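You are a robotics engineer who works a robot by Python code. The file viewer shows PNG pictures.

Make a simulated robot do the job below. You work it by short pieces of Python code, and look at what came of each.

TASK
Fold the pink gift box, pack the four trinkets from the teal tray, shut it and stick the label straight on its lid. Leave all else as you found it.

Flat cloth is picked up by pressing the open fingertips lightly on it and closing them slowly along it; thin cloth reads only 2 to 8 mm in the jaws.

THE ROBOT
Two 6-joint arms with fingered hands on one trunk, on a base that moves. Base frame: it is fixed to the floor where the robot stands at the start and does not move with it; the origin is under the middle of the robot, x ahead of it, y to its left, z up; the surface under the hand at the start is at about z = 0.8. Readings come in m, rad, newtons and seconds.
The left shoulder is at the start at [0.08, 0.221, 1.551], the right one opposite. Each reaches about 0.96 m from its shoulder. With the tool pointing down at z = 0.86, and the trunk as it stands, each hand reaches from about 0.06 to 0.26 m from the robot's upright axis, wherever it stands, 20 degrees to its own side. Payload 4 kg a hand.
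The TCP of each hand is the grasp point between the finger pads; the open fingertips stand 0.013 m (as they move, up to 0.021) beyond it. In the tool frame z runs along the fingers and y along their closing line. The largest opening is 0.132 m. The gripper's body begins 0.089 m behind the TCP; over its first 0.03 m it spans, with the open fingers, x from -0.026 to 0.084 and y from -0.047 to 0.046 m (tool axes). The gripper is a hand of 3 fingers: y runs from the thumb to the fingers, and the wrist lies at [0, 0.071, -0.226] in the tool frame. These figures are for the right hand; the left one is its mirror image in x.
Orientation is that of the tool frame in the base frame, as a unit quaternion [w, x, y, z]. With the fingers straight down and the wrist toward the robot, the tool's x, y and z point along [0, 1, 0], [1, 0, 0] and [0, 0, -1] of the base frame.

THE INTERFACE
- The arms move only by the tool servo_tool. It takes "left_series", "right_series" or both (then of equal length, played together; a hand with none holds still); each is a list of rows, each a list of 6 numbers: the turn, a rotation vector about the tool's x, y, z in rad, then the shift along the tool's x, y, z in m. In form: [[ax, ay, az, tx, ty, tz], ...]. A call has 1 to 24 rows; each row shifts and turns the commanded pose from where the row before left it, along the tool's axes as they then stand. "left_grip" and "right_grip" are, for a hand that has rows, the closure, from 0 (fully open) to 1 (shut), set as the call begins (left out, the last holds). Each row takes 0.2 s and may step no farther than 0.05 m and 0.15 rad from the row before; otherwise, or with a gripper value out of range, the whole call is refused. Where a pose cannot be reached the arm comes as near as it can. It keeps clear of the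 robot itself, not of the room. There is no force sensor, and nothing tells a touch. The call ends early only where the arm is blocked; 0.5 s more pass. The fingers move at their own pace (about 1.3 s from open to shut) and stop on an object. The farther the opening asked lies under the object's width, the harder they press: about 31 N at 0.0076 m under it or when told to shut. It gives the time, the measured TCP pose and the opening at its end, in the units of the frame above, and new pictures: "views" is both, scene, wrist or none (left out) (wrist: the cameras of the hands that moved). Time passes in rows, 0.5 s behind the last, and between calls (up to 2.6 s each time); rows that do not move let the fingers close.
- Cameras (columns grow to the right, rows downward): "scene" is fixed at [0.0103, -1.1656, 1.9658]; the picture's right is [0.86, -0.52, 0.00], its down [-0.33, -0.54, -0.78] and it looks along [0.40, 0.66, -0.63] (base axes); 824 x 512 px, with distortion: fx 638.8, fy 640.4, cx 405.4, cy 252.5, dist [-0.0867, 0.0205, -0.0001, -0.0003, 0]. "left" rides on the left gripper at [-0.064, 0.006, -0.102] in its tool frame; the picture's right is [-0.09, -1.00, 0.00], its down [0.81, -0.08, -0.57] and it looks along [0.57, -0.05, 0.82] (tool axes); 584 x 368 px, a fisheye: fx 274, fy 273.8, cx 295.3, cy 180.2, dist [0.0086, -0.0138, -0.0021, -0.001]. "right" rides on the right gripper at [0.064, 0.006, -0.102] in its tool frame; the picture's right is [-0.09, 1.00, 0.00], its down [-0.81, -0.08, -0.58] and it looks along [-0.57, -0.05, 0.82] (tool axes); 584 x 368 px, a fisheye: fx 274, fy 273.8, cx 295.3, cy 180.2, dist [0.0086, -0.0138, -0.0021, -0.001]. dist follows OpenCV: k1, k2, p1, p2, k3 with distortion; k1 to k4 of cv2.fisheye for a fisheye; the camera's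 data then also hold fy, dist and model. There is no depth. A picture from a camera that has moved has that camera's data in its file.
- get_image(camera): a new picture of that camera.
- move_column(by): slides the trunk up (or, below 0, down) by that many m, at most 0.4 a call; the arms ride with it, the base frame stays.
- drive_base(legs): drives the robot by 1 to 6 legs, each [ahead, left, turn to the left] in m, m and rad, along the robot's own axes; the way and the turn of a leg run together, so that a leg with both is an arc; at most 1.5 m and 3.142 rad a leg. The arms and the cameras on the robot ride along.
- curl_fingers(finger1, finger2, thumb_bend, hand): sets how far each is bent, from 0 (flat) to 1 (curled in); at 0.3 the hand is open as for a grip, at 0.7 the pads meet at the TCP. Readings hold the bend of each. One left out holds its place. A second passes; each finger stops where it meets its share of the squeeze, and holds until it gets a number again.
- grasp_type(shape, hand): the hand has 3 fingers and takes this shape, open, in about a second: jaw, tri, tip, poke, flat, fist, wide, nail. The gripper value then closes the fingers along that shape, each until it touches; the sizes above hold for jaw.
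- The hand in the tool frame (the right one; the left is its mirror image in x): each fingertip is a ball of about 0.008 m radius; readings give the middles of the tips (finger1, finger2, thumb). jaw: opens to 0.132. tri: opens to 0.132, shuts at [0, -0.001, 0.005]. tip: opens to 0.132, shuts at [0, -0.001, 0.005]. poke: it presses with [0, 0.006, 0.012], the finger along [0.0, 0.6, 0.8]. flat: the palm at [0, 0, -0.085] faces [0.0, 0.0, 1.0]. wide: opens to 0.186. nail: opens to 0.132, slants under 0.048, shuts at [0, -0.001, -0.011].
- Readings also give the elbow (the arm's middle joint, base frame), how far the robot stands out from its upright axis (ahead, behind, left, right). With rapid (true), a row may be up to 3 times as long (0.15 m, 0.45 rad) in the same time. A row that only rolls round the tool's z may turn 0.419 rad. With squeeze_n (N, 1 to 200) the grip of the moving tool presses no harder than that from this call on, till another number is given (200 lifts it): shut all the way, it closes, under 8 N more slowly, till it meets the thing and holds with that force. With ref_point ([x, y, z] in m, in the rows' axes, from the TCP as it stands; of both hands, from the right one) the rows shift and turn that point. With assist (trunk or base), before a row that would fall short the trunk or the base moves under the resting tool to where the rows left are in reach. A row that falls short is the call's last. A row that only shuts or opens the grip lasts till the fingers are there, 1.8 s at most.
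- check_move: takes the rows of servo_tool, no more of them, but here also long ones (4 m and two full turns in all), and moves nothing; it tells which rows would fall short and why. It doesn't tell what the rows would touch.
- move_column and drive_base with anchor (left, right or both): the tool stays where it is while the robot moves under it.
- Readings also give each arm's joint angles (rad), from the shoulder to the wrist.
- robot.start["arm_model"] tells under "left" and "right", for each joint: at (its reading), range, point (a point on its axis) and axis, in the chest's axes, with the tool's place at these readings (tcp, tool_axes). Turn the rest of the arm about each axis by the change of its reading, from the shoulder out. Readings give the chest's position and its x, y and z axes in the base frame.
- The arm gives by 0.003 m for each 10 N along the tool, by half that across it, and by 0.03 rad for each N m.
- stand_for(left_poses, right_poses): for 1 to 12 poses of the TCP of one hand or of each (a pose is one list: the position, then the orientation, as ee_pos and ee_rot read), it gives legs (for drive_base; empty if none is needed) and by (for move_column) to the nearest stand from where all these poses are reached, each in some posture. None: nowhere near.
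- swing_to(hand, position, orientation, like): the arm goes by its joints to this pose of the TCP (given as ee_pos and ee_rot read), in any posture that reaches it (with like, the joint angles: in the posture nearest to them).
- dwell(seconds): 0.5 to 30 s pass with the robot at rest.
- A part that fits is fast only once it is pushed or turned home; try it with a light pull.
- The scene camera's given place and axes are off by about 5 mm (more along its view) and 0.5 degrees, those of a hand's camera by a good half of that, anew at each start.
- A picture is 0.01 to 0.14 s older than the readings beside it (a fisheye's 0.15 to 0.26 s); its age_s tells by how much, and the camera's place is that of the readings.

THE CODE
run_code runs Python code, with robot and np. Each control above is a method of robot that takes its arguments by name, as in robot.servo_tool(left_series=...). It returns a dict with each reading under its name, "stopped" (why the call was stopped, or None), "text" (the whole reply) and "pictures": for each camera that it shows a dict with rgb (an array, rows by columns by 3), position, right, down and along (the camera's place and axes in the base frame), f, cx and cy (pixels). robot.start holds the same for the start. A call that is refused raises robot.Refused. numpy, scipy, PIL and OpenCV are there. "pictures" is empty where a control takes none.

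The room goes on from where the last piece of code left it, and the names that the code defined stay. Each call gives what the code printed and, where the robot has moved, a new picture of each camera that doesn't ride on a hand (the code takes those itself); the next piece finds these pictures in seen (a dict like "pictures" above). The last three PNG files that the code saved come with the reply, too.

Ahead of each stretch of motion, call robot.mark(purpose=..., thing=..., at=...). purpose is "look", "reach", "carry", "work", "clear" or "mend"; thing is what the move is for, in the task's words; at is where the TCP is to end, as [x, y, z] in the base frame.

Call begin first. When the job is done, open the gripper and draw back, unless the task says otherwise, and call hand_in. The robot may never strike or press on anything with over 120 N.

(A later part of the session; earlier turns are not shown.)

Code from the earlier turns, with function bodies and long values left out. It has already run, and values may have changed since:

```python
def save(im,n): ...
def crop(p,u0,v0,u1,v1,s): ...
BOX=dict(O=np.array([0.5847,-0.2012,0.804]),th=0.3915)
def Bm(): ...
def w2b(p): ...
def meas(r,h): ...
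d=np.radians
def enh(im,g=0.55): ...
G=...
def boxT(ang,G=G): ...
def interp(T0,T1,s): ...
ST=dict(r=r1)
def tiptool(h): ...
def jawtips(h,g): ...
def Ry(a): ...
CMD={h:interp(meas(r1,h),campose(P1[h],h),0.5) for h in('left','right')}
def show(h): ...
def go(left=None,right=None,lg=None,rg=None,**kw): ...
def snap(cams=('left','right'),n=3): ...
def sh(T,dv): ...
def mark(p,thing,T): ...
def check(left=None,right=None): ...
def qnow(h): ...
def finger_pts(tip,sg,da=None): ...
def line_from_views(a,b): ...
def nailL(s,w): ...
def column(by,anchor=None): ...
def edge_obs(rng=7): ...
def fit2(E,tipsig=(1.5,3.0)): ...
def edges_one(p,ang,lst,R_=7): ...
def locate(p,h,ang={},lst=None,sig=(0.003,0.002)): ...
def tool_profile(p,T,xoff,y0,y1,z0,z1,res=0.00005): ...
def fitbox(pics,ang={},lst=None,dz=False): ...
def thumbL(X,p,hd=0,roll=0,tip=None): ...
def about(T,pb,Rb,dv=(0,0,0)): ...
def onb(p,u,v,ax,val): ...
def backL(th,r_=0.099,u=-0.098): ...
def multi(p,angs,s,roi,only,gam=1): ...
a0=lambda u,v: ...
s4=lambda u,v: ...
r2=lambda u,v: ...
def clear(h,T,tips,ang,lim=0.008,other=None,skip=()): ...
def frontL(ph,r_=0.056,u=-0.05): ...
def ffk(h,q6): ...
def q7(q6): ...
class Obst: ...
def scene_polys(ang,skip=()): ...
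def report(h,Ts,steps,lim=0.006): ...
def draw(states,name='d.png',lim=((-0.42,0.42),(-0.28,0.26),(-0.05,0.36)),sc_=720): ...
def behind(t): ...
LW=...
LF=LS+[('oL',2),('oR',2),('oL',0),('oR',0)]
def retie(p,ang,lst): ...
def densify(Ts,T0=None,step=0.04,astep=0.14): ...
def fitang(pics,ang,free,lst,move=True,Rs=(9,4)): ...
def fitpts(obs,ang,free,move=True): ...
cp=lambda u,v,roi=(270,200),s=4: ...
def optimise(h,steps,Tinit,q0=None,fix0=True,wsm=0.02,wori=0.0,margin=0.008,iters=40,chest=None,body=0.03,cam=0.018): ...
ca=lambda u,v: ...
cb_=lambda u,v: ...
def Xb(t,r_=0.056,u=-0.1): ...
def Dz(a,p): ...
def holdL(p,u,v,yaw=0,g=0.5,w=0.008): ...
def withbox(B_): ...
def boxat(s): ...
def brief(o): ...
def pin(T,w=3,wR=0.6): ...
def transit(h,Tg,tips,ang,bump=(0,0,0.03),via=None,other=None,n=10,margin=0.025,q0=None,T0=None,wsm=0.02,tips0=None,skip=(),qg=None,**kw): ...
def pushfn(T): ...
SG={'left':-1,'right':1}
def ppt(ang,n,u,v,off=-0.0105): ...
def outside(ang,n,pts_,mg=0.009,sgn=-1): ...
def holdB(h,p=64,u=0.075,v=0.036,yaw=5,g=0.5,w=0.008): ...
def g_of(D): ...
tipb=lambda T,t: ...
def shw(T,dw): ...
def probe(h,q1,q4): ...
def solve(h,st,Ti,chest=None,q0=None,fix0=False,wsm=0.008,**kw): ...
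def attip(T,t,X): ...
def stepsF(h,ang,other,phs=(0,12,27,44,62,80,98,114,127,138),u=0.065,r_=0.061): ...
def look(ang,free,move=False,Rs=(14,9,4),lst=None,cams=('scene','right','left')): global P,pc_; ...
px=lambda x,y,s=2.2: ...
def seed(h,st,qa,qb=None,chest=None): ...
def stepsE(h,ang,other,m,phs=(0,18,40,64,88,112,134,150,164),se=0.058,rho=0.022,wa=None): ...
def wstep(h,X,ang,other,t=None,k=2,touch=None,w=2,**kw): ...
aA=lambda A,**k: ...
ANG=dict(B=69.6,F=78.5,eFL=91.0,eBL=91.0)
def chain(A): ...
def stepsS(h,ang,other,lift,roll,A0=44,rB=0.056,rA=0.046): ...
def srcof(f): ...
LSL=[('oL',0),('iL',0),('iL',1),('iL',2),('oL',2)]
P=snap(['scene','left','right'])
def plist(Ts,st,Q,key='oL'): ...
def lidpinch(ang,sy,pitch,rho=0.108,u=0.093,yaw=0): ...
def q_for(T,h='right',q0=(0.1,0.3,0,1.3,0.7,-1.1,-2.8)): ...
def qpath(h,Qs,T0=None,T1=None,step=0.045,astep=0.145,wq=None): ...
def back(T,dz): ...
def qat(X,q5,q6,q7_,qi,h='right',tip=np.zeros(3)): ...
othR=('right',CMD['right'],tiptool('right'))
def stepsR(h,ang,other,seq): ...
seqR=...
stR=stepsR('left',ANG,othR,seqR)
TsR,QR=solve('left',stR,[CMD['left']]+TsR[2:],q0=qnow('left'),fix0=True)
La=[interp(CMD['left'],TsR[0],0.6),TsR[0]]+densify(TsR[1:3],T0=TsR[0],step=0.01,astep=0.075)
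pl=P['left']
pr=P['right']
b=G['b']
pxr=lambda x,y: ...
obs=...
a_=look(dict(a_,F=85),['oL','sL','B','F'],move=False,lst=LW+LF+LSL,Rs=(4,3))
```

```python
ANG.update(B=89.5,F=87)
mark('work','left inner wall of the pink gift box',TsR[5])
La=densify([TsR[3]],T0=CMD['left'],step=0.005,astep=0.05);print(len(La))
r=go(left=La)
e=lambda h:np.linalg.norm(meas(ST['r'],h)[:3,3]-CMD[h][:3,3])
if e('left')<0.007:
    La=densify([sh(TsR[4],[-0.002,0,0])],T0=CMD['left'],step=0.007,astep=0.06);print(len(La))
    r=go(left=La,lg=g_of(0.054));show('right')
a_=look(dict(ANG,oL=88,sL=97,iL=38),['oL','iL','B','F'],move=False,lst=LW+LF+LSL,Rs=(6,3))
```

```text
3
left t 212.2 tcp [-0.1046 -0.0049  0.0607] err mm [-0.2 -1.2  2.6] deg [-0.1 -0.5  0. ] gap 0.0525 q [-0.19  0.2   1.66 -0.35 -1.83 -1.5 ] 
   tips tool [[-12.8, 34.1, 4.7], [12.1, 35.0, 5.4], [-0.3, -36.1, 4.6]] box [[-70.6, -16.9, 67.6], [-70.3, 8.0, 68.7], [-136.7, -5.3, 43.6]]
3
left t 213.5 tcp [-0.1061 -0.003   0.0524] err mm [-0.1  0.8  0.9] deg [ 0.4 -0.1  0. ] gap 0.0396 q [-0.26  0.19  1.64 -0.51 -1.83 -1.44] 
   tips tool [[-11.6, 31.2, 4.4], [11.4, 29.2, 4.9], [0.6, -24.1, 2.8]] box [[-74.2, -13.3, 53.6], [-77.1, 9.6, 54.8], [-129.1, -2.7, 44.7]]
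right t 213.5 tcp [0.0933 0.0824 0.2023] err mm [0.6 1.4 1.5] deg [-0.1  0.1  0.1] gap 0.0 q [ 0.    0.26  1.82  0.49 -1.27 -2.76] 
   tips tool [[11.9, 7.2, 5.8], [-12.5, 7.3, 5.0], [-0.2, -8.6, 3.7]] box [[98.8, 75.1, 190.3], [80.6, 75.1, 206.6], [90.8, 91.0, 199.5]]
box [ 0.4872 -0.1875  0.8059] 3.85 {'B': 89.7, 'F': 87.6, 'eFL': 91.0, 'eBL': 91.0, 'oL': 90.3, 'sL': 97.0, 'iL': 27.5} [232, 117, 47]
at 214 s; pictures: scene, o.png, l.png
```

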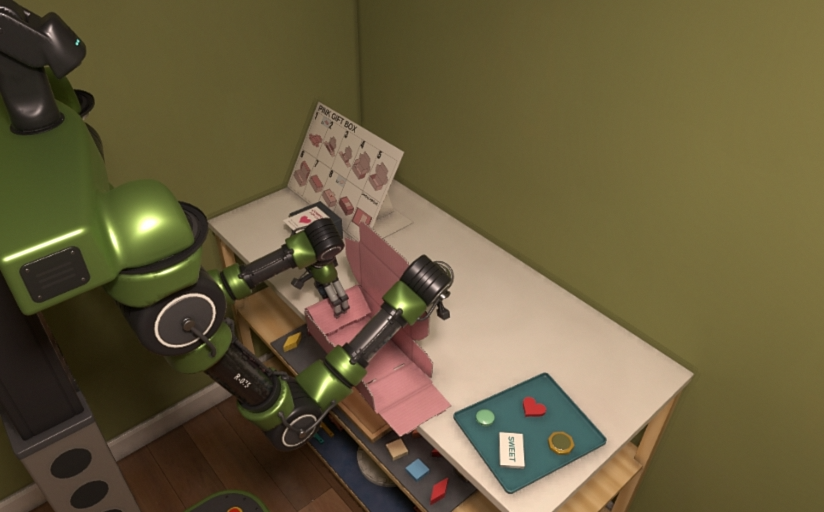

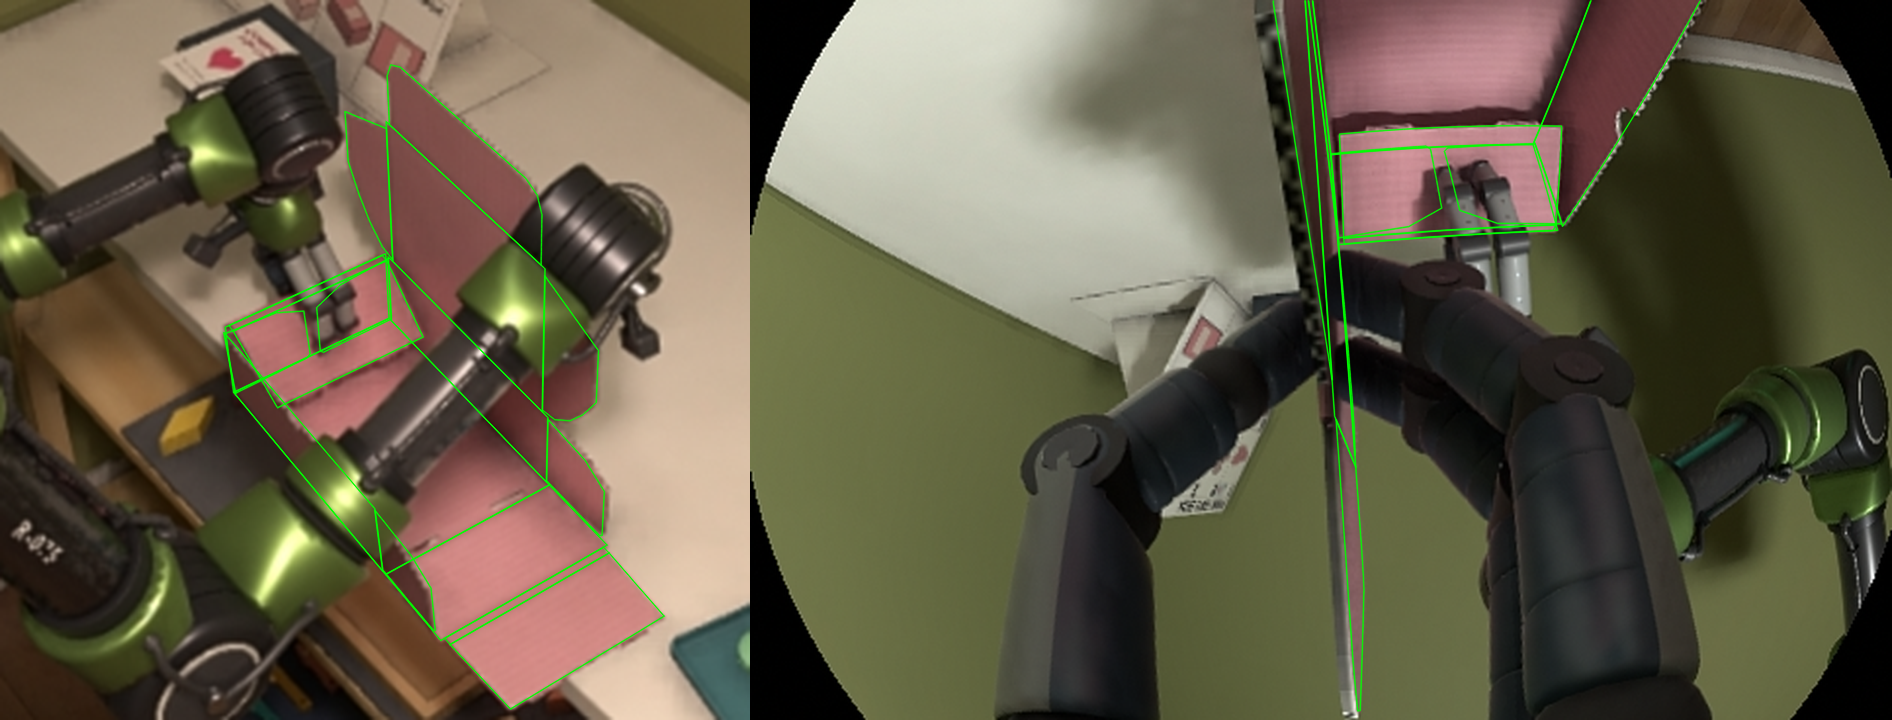

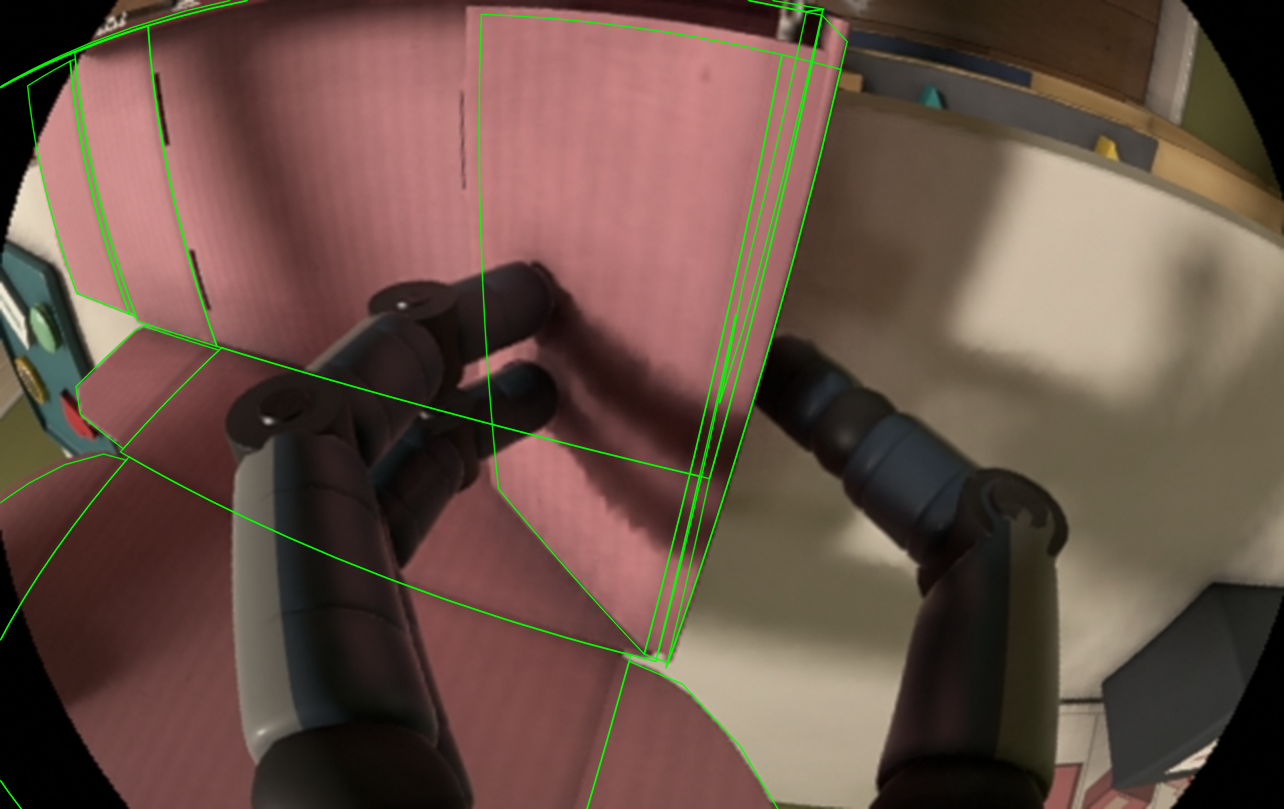

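```python
mark('work','left inner wall of the pink gift box',TsR[6])
La=densify([sh(TsR[5],[-0.001,0,0])],T0=CMD['left'],step=0.007,astep=0.06);print(len(La))
r=go(left=La,lg=g_of(0.04))
if e('left')<0.007:
    La=densify([TsR[6]],T0=CMD['left'],step=0.007,astep=0.06);print(len(La))
    r=go(left=La+[La[-1]]*2,lg=1.0,squeeze_n=15);show('right')
print(r['text'])
a_=look(dict(ANG,oL=90,sL=92,iL=84),['oL','iL','B','F'],move=False,lst=LW+LF+LSL,Rs=(6,3))
```

```text
3
left t 214.8 tcp [-0.1089 -0.0044  0.0464] err mm [-0.1 -0.6  0.7] deg [ 0.3 -0.  -0.1] gap 0.033 q [-0.32  0.19  1.61 -0.64 -1.83 -1.39] 
   tips tool [[-11.7, 25.8, 4.9], [11.7, 24.7, 4.8], [0.6, -20.7, 2.1]] box [[-82.3, -14.4, 42.3], [-84.5, 8.7, 45.2], [-129.4, -4.3, 42.6]]
3
left t 216.6 tcp [-0.114  -0.0038  0.0426] err mm [-0.3  0.2 -0.3] deg [ 0.3 -0.1  0. ] gap 0.0221 q [-0.37  0.2   1.57 -0.76 -1.82 -1.4 ] 
   tips tool [[-12.3, 18.3, 4.1], [12.5, 18.4, 5.1], [0.4, -14.0, 1.6]] box [[-95.8, -15.3, 36.4], [-95.8, 9.4, 38.6], [-128.1, -3.2, 41.5]]
right t 216.6 tcp [0.0933 0.0823 0.2023] err mm [0.6 1.3 1.5] deg [-0.1  0.1  0.1] gap 0.0004 q [ 0.    0.26  1.82  0.49 -1.27 -2.76] 
   tips tool [[11.9, 7.2, 5.8], [-12.5, 7.3, 5.0], [-0.2, -8.6, 3.7]] box [[98.8, 75.0, 190.3], [80.6, 75.0, 206.6], [90.7, 90.9, 199.5]]
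t: 216.6
left_ee_pos: [0.4758, -0.074, 0.8485]
left_ee_rot: [-0.017, 0.997, 0.035, 0.063]
left_finger_gap: 0.0221
left_shape: jaw
left_bend: [0.64, 0.64, 0.65]
left_fingertips: [[-0.0123, 0.0183, 0.0041], [0.0125, 0.0184, 0.0051], [0.0004, -0.014, 0.0016]]
left_joint angles: [-0.37, 0.195, 0.0, 1.571, -0.756, -1.822, -1.395]
left_elbow: [0.1146, -0.0772, 1.0412]
right_ee_pos: [0.5756, -0.2751, 1.0082]
right_ee_rot: [-0.229, 0.687, -0.641, -0.255]
right_finger_gap: 0.0004
right_shape: jaw
right_bend: [0.71, 0.71, 0.72]
right_fingertips: [[0.0119, 0.0072, 0.0058], [-0.0125, 0.0073, 0.005], [-0.0002, -0.0086, 0.0037]]
right_joint angles: [0.0, 0.258, 0.0, 1.822, 0.494, -1.274, -2.756]
right_elbow: [0.1989, -0.4681, 1.0519]
left joints allow a turn about the tool's z of: [1.571, -0.349]
trunk travel left (down, up): [-0.655, 0.185]
robot x, y, heading: [-0.042, -0.2757, 0.131]
stands out: [0.664, 0.29, 0.313, 0.293]
chest position: [-0.0368, -0.2778, 1.4025]
chest axes: [[0.9911, 0.1334, -0.0023], [-0.1334, 0.9911, 0.0003], [0.0023, 0.0, 1.0]]
box [ 0.4872 -0.1875  0.8059] 3.85 {'B': 89.7, 'F': 90.2, 'eFL': 91.0, 'eBL': 91.0, 'oL': 93.6, 'sL': 92.0, 'iL': 85.7} [231, 124, 34]
at 217 s; pictures: scene, o.png, l.png
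```

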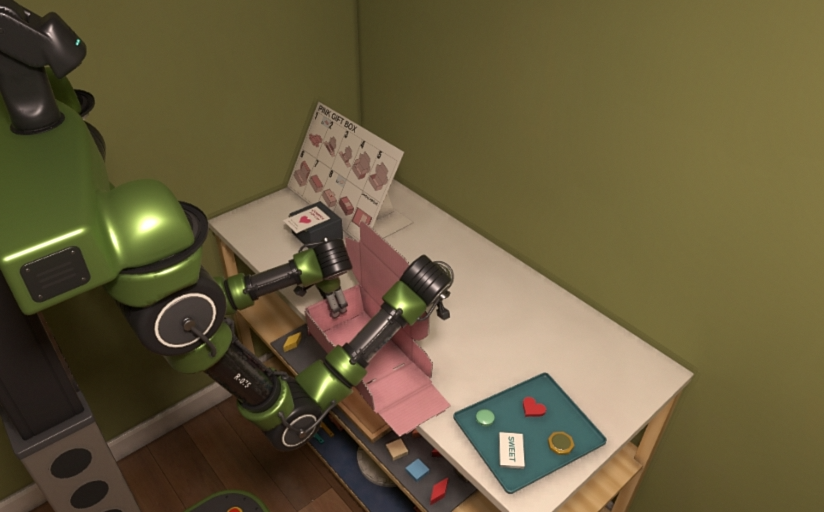

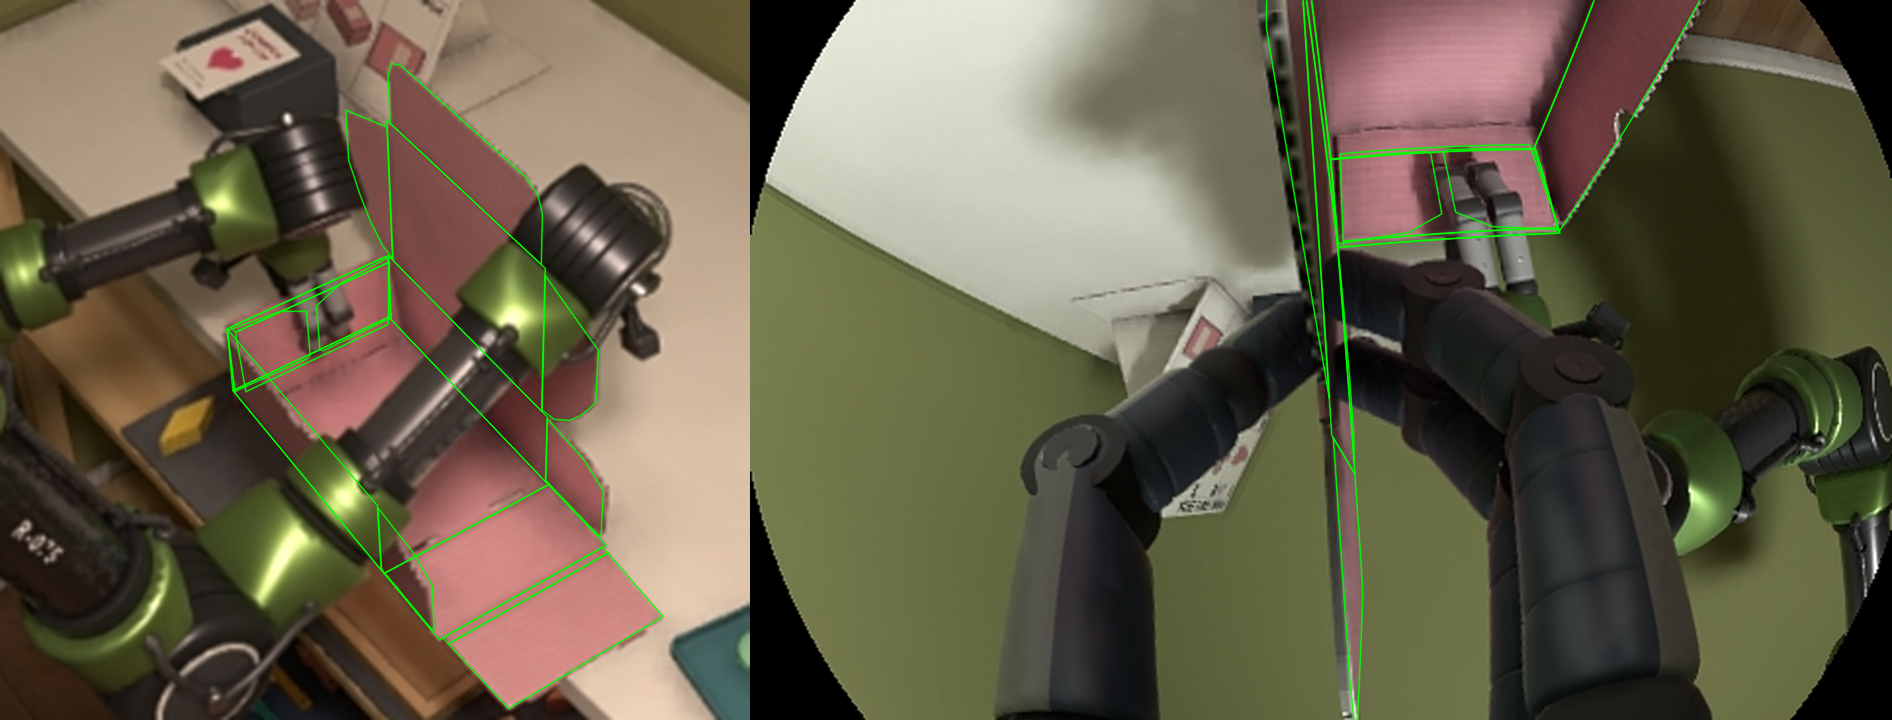

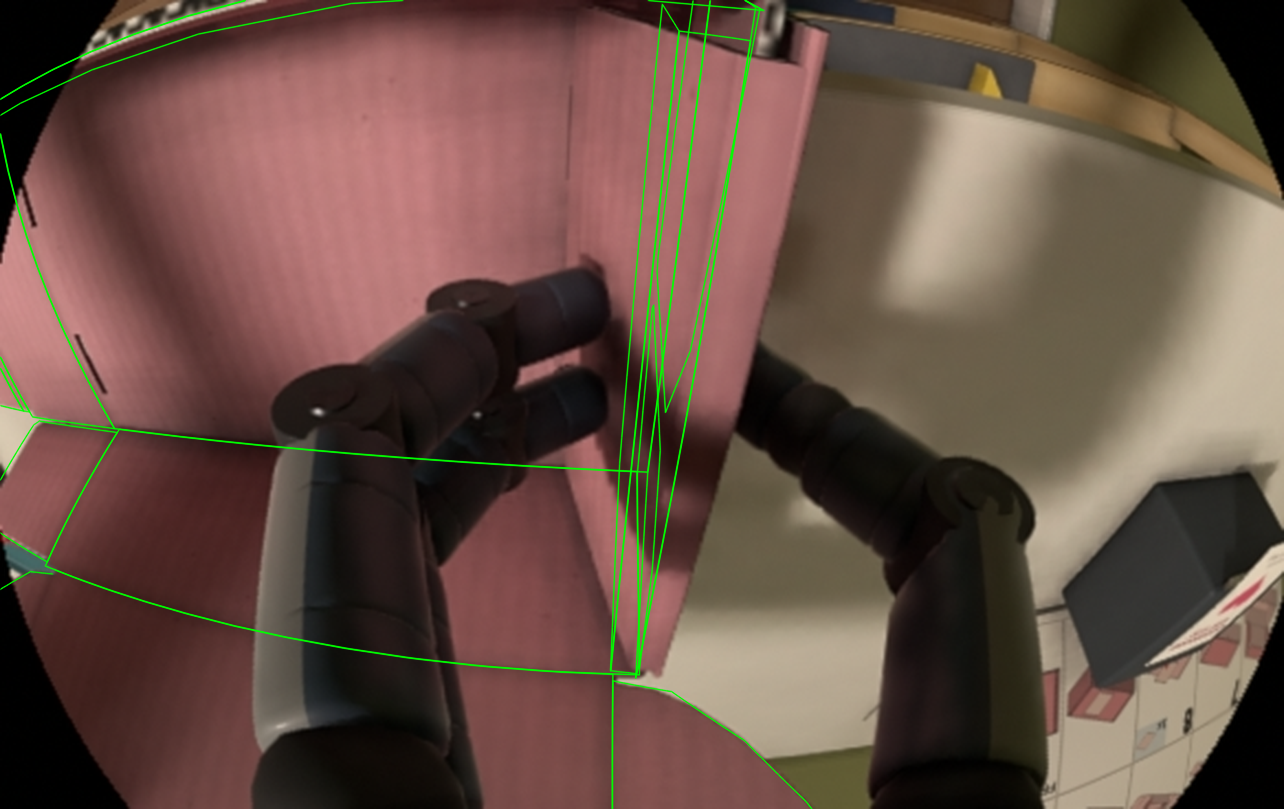

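```python
P=snap(['scene','left','right'],n=6)
save(np.hstack([enh(crop(P['right'],280,40,440,150,6),0.8),enh(crop(P['left'],230,0,390,110,6),0.7)]),'o.png')
save(enh(crop(P['left'],200,0,420,330,3),0.65),'l.png')
pl=P['left'];pr=P['right']
obs=[(pl,'iL',(-G['ie'],-b+.007),px(582,5)),(pl,'iL',(-G['ie'],b-.007),px(564,478)),(pl,'oL',(-G['s1'],b),px(660,676)),(pl,'oL',(-G['s1'],-b),px(824,33)),(pr,'iL',(-G['ie'],b-.007),pxr(1338,136)),(pr,'iL',(-G['ie'],-b+.007),pxr(1535,128))]
a_=fitpts(obs,dict(ANG,oL=88,sL=90,iL=70),['oL','iL'],move=False)
```

```text
box [ 0.4872 -0.1875  0.8059] 3.85 {'B': 89.5, 'F': 87.0, 'eFL': 91.0, 'eBL': 91.0, 'oL': 88.9, 'sL': 90.0, 'iL': 73.0} res [4.3 3.5 1.5 9.3 2.9 2.9]
at 217 s; pictures: o.png, l.png
```

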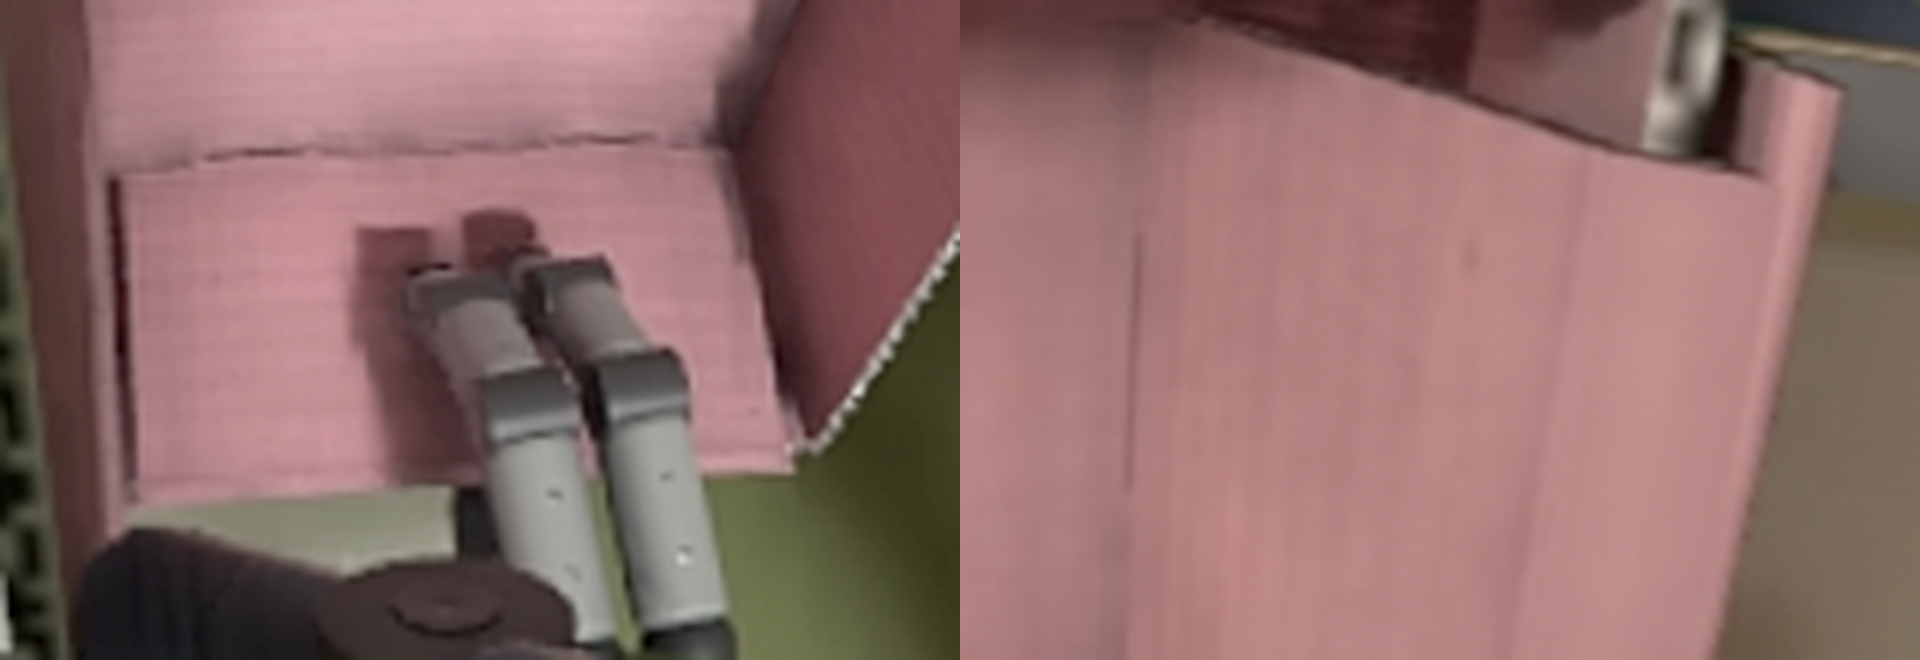

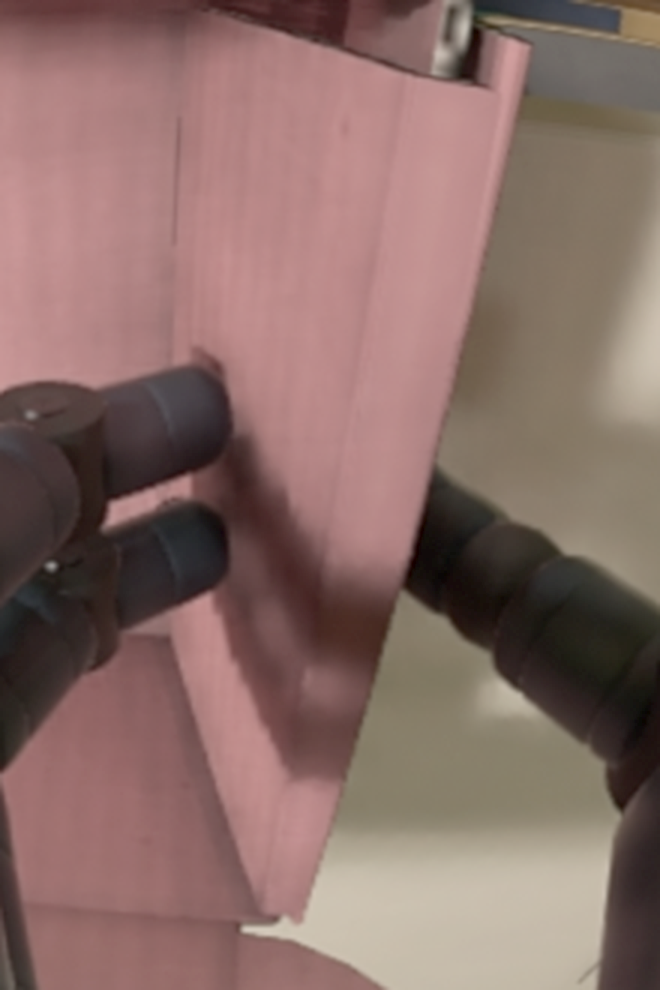

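```python
T0=CMD['left'].copy();pv=tipb(T0,tiptool('left')[2])
La=[about(T0,pv,Ry(a)) for a in(-2,-4,-6,-6,-6)]
mark('work','left inner wall of the pink gift box',La[-1])
r=go(left=La,lg=1.0,squeeze_n=31);show('right')
print([l for l in r['text'].split('\n') if not l.startswith(('left_','right_','chest','robot','stands','trunk','left j','right j'))])
def zoomL():
    global P
    P=snap(['scene','left','right'],n=5)
    save(np.hstack([enh(crop(P['right'],280,40,440,150,6),0.8),crop(P['scene'],290,270,400,380,6)]),'o.png')
    save(enh(crop(P['left'],150,0,450,330,3),0.65),'l.png')
zoomL()
```

```text
left t 218.3 tcp [-0.1137 -0.0045  0.044 ] err mm [ 0.2 -0.6 -0.4] deg [ 0.1 -0.1  0. ] gap 0.0152 q [-0.32  0.18  1.61 -0.65 -1.8  -1.42] 
   tips tool [[-11.6, 12.2, 3.9], [12.2, 12.2, 3.0], [-0.2, -9.1, 0.8]] box [[-101.0, -15.5, 39.6], [-101.4, 8.1, 43.4], [-122.7, -4.6, 42.5]]
right t 218.3 tcp [0.095  0.0821 0.2022] err mm [2.3 1.1 1.4] deg [0.  0.1 0. ] gap 0.0004 q [ 0.    0.26  1.82  0.5  -1.27 -2.76] 
   tips tool [[11.9, 6.0, 5.6], [-12.5, 7.3, 5.0], [-0.2, -8.6, 3.7]] box [[100.6, 76.0, 190.3], [82.3, 74.8, 206.5], [92.4, 90.7, 199.4]]
['t: 218.3']
at 218 s; pictures: scene, o.png, l.png
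```

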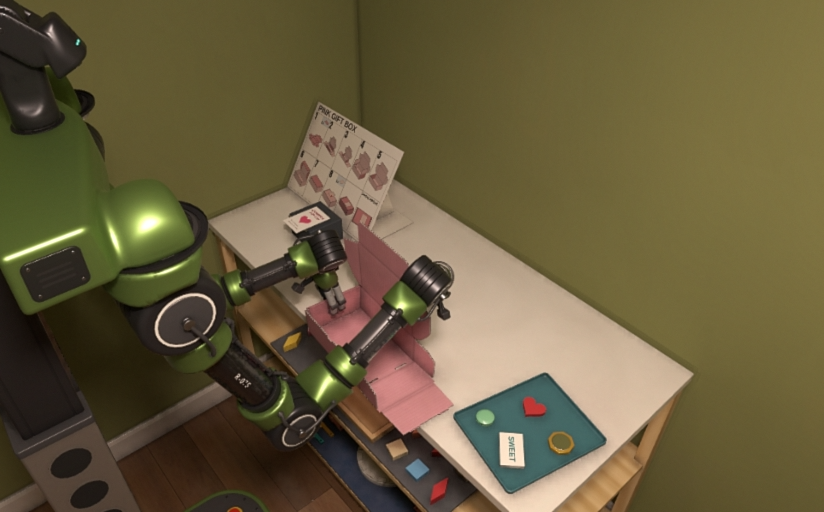

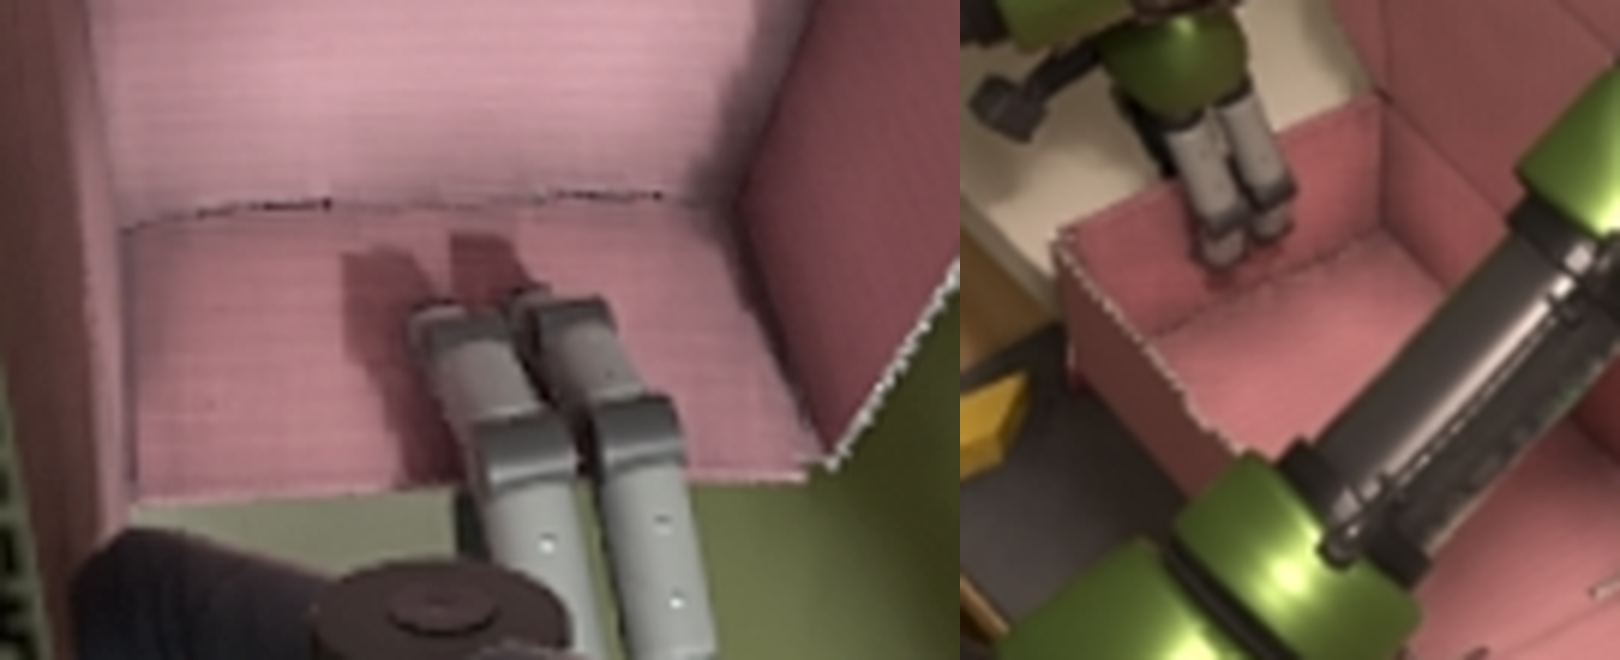

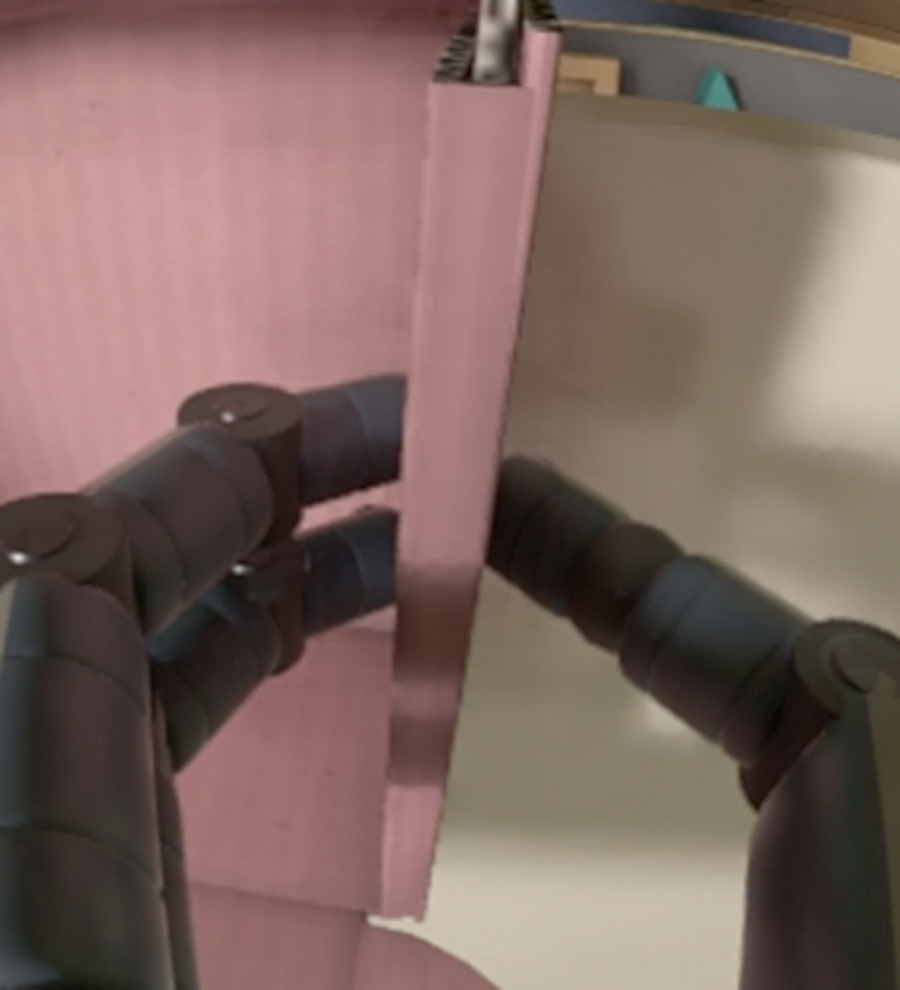

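```python
print(r.keys())
T0=CMD['left'].copy();pv=w2b(T0[:3,3])
La=[about(T0,pv,Ry(a),[du,0,dw]) for a,du,dw in((4,0.001,-0.002),(8,0.002,-0.004),(11,0.002,-0.006),(11,0.002,-0.006))]
check(left=La)
mark('work','left inner wall of the pink gift box, tabs into the slots',La[-1])
r=go(left=La);show('right');print(r['left_bend'])
print([l for l in r['text'].split('\n') if not l.startswith(('left_','right_','chest','robot','stands','trunk','left j','right j'))])
zoomL()
```

```text
dict_keys(['stopped', 'text', 't', 'left_ee_pos', 'left_ee_rot', 'left_finger_gap', 'left_shape', 'left_bend', 'left_fingertips', 'left_joint angles', 'left_elbow', 'right_ee_pos', 'right_ee_rot', 'right_finger_gap', 'right_shape', 'right_bend', 'right_fingertips', 'right_joint angles', 'right_elbow', "left joints allow a turn about the tool's z of", 'trunk travel left (down, up)', 'robot x, y, heading', 'stands out', 'chest position', 'chest axes', 'pictures'])
every row is in reach
left fingertips at the last pose, as now bent (base frame): [[0.465, -0.088, 0.838], [0.488, -0.086, 0.841], [0.475, -0.066, 0.844]]
left t 219.5 tcp [-0.1132 -0.0052  0.0396] err mm [-1.3 -1.3  1.2] deg [ 0.3 -0.4 -0.1] gap 0.014 q [-0.41  0.21  1.52 -0.83 -1.83 -1.37] 
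   tips tool [[-11.6, 12.2, 3.9], [12.0, 11.0, 3.5], [-0.2, -9.1, 0.8]] box [[-101.7, -16.2, 32.9], [-102.5, 7.2, 36.4], [-122.3, -5.3, 39.8]]
right t 219.5 tcp [0.0941 0.0807 0.2019] err mm [ 1.4 -0.3  1.1] deg [0.  0.1 0. ] gap 0.0006 q [ 0.    0.26  1.82  0.5  -1.27 -2.76] 
   tips tool [[12.2, 6.2, 4.4], [-12.5, 7.3, 5.0], [-0.2, -8.6, 3.7]] box [[100.7, 74.4, 190.7], [81.4, 73.3, 206.2], [91.5, 89.2, 199.1]]
[0.69, 0.7, 0.67]
['t: 219.5']
at 219 s; pictures: scene, o.png, l.png
```

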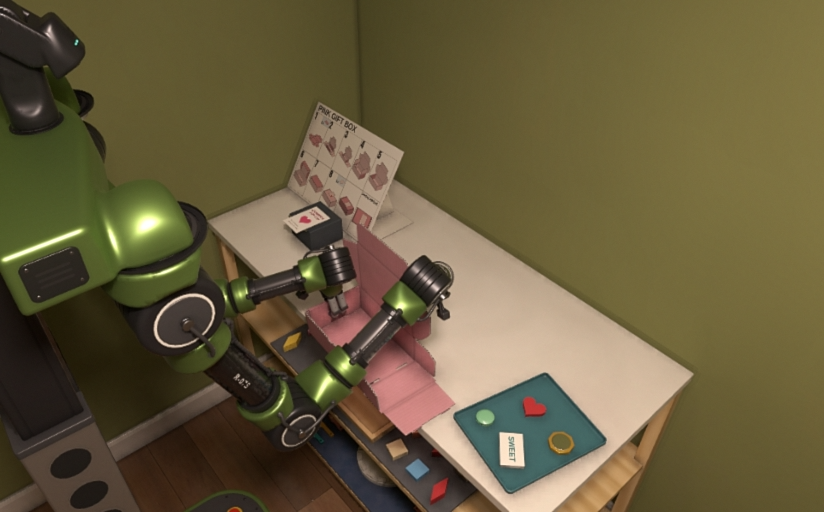

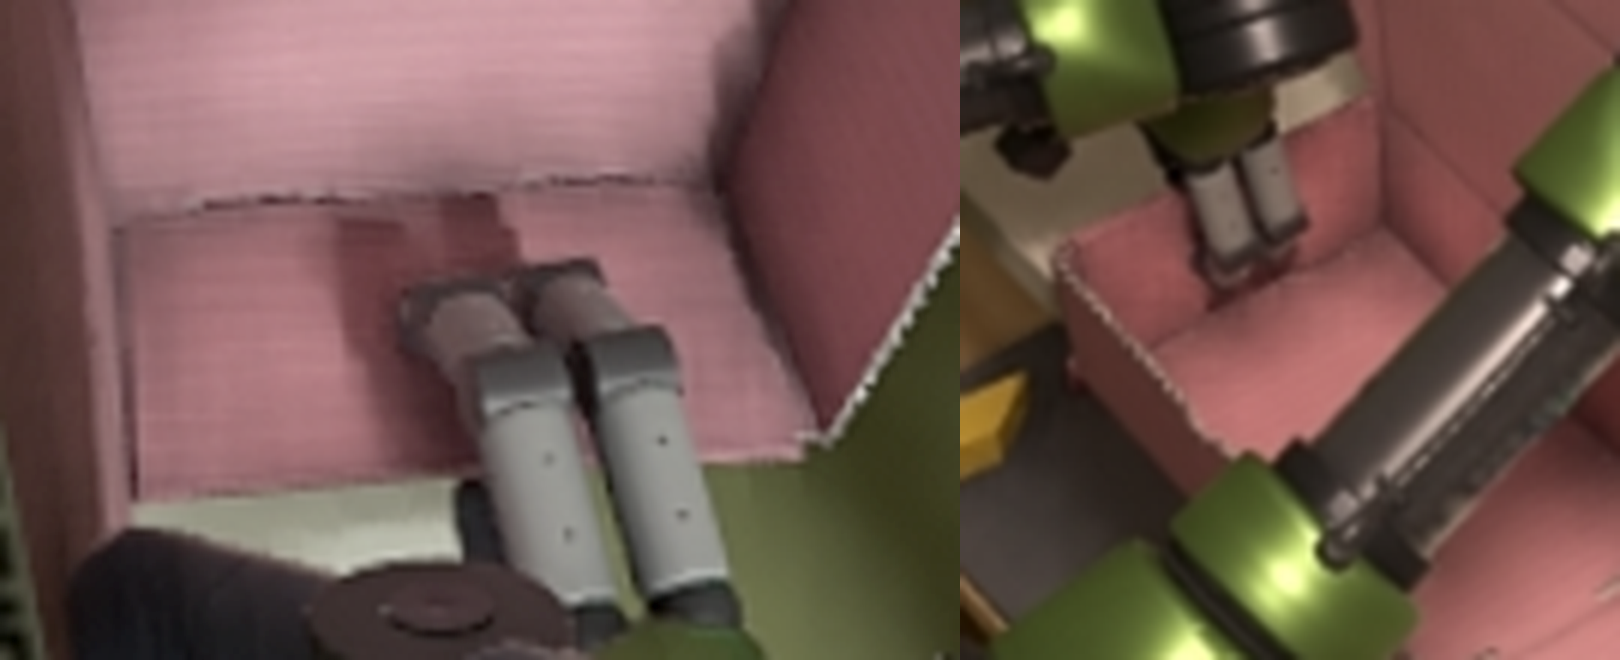

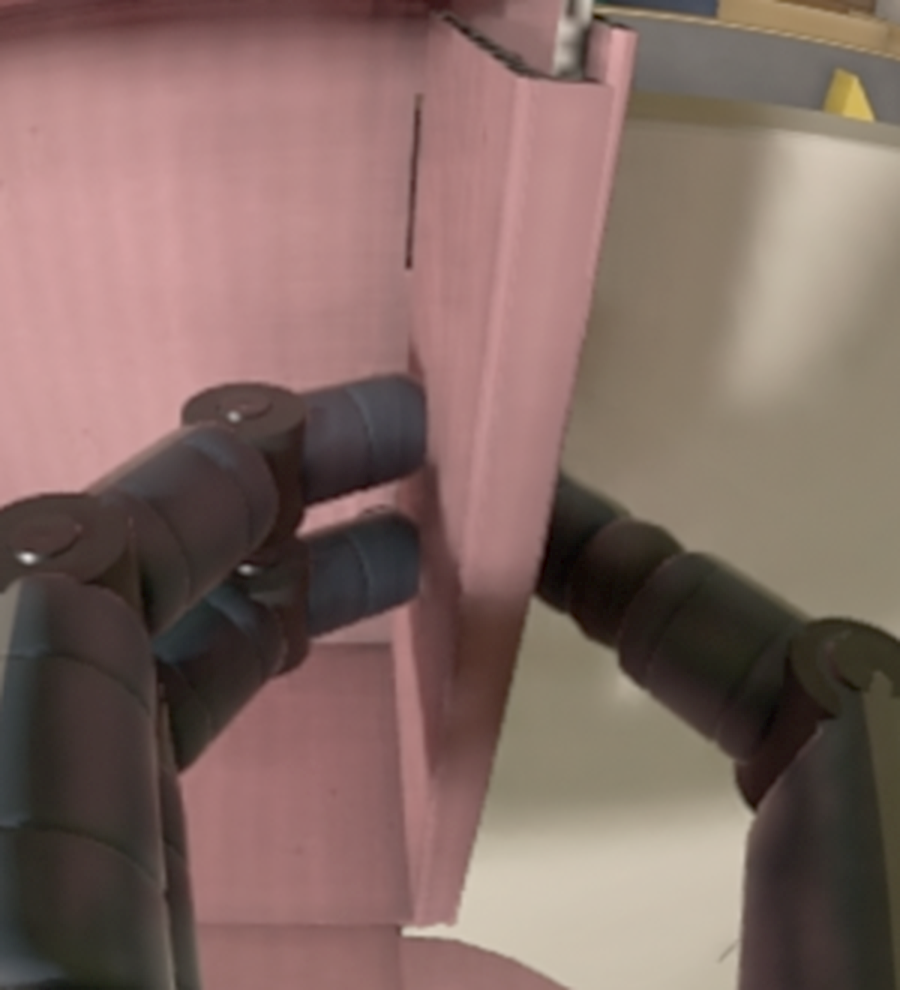

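```python
T1=sh(CMD['left'],[0,0,0.001])
mark('clear','left side wall of the pink gift box',T1)
r=go(left=[T1,T1],lg=0.55);show('right')
zoomL()
```

```text
left t 221.0 tcp [-0.113  -0.0043  0.0377] err mm [-1.1 -0.4 -1.7] deg [ 0.1 -0.1 -0.3] gap 0.0588 q [-0.41  0.21  1.52 -0.84 -1.83 -1.37] 
   tips tool [[-12.0, 37.4, 5.4], [12.1, 36.0, 4.6], [0.6, -37.7, 4.4]] box [[-76.7, -15.6, 26.6], [-77.6, 8.2, 30.5], [-151.0, -3.1, 37.8]]
right t 221.0 tcp [0.094  0.0811 0.2019] err mm [1.2 0.1 1.1] deg [-0.   0.   0.1] gap 0.0006 q [ 0.    0.26  1.82  0.5  -1.27 -2.76] 
   tips tool [[11.6, 5.5, 4.8], [-12.5, 7.3, 5.0], [-0.2, -8.6, 3.7]] box [[99.8, 75.5, 190.8], [81.2, 73.7, 206.2], [91.4, 89.6, 199.1]]
at 221 s; pictures: scene, o.png, l.png
```

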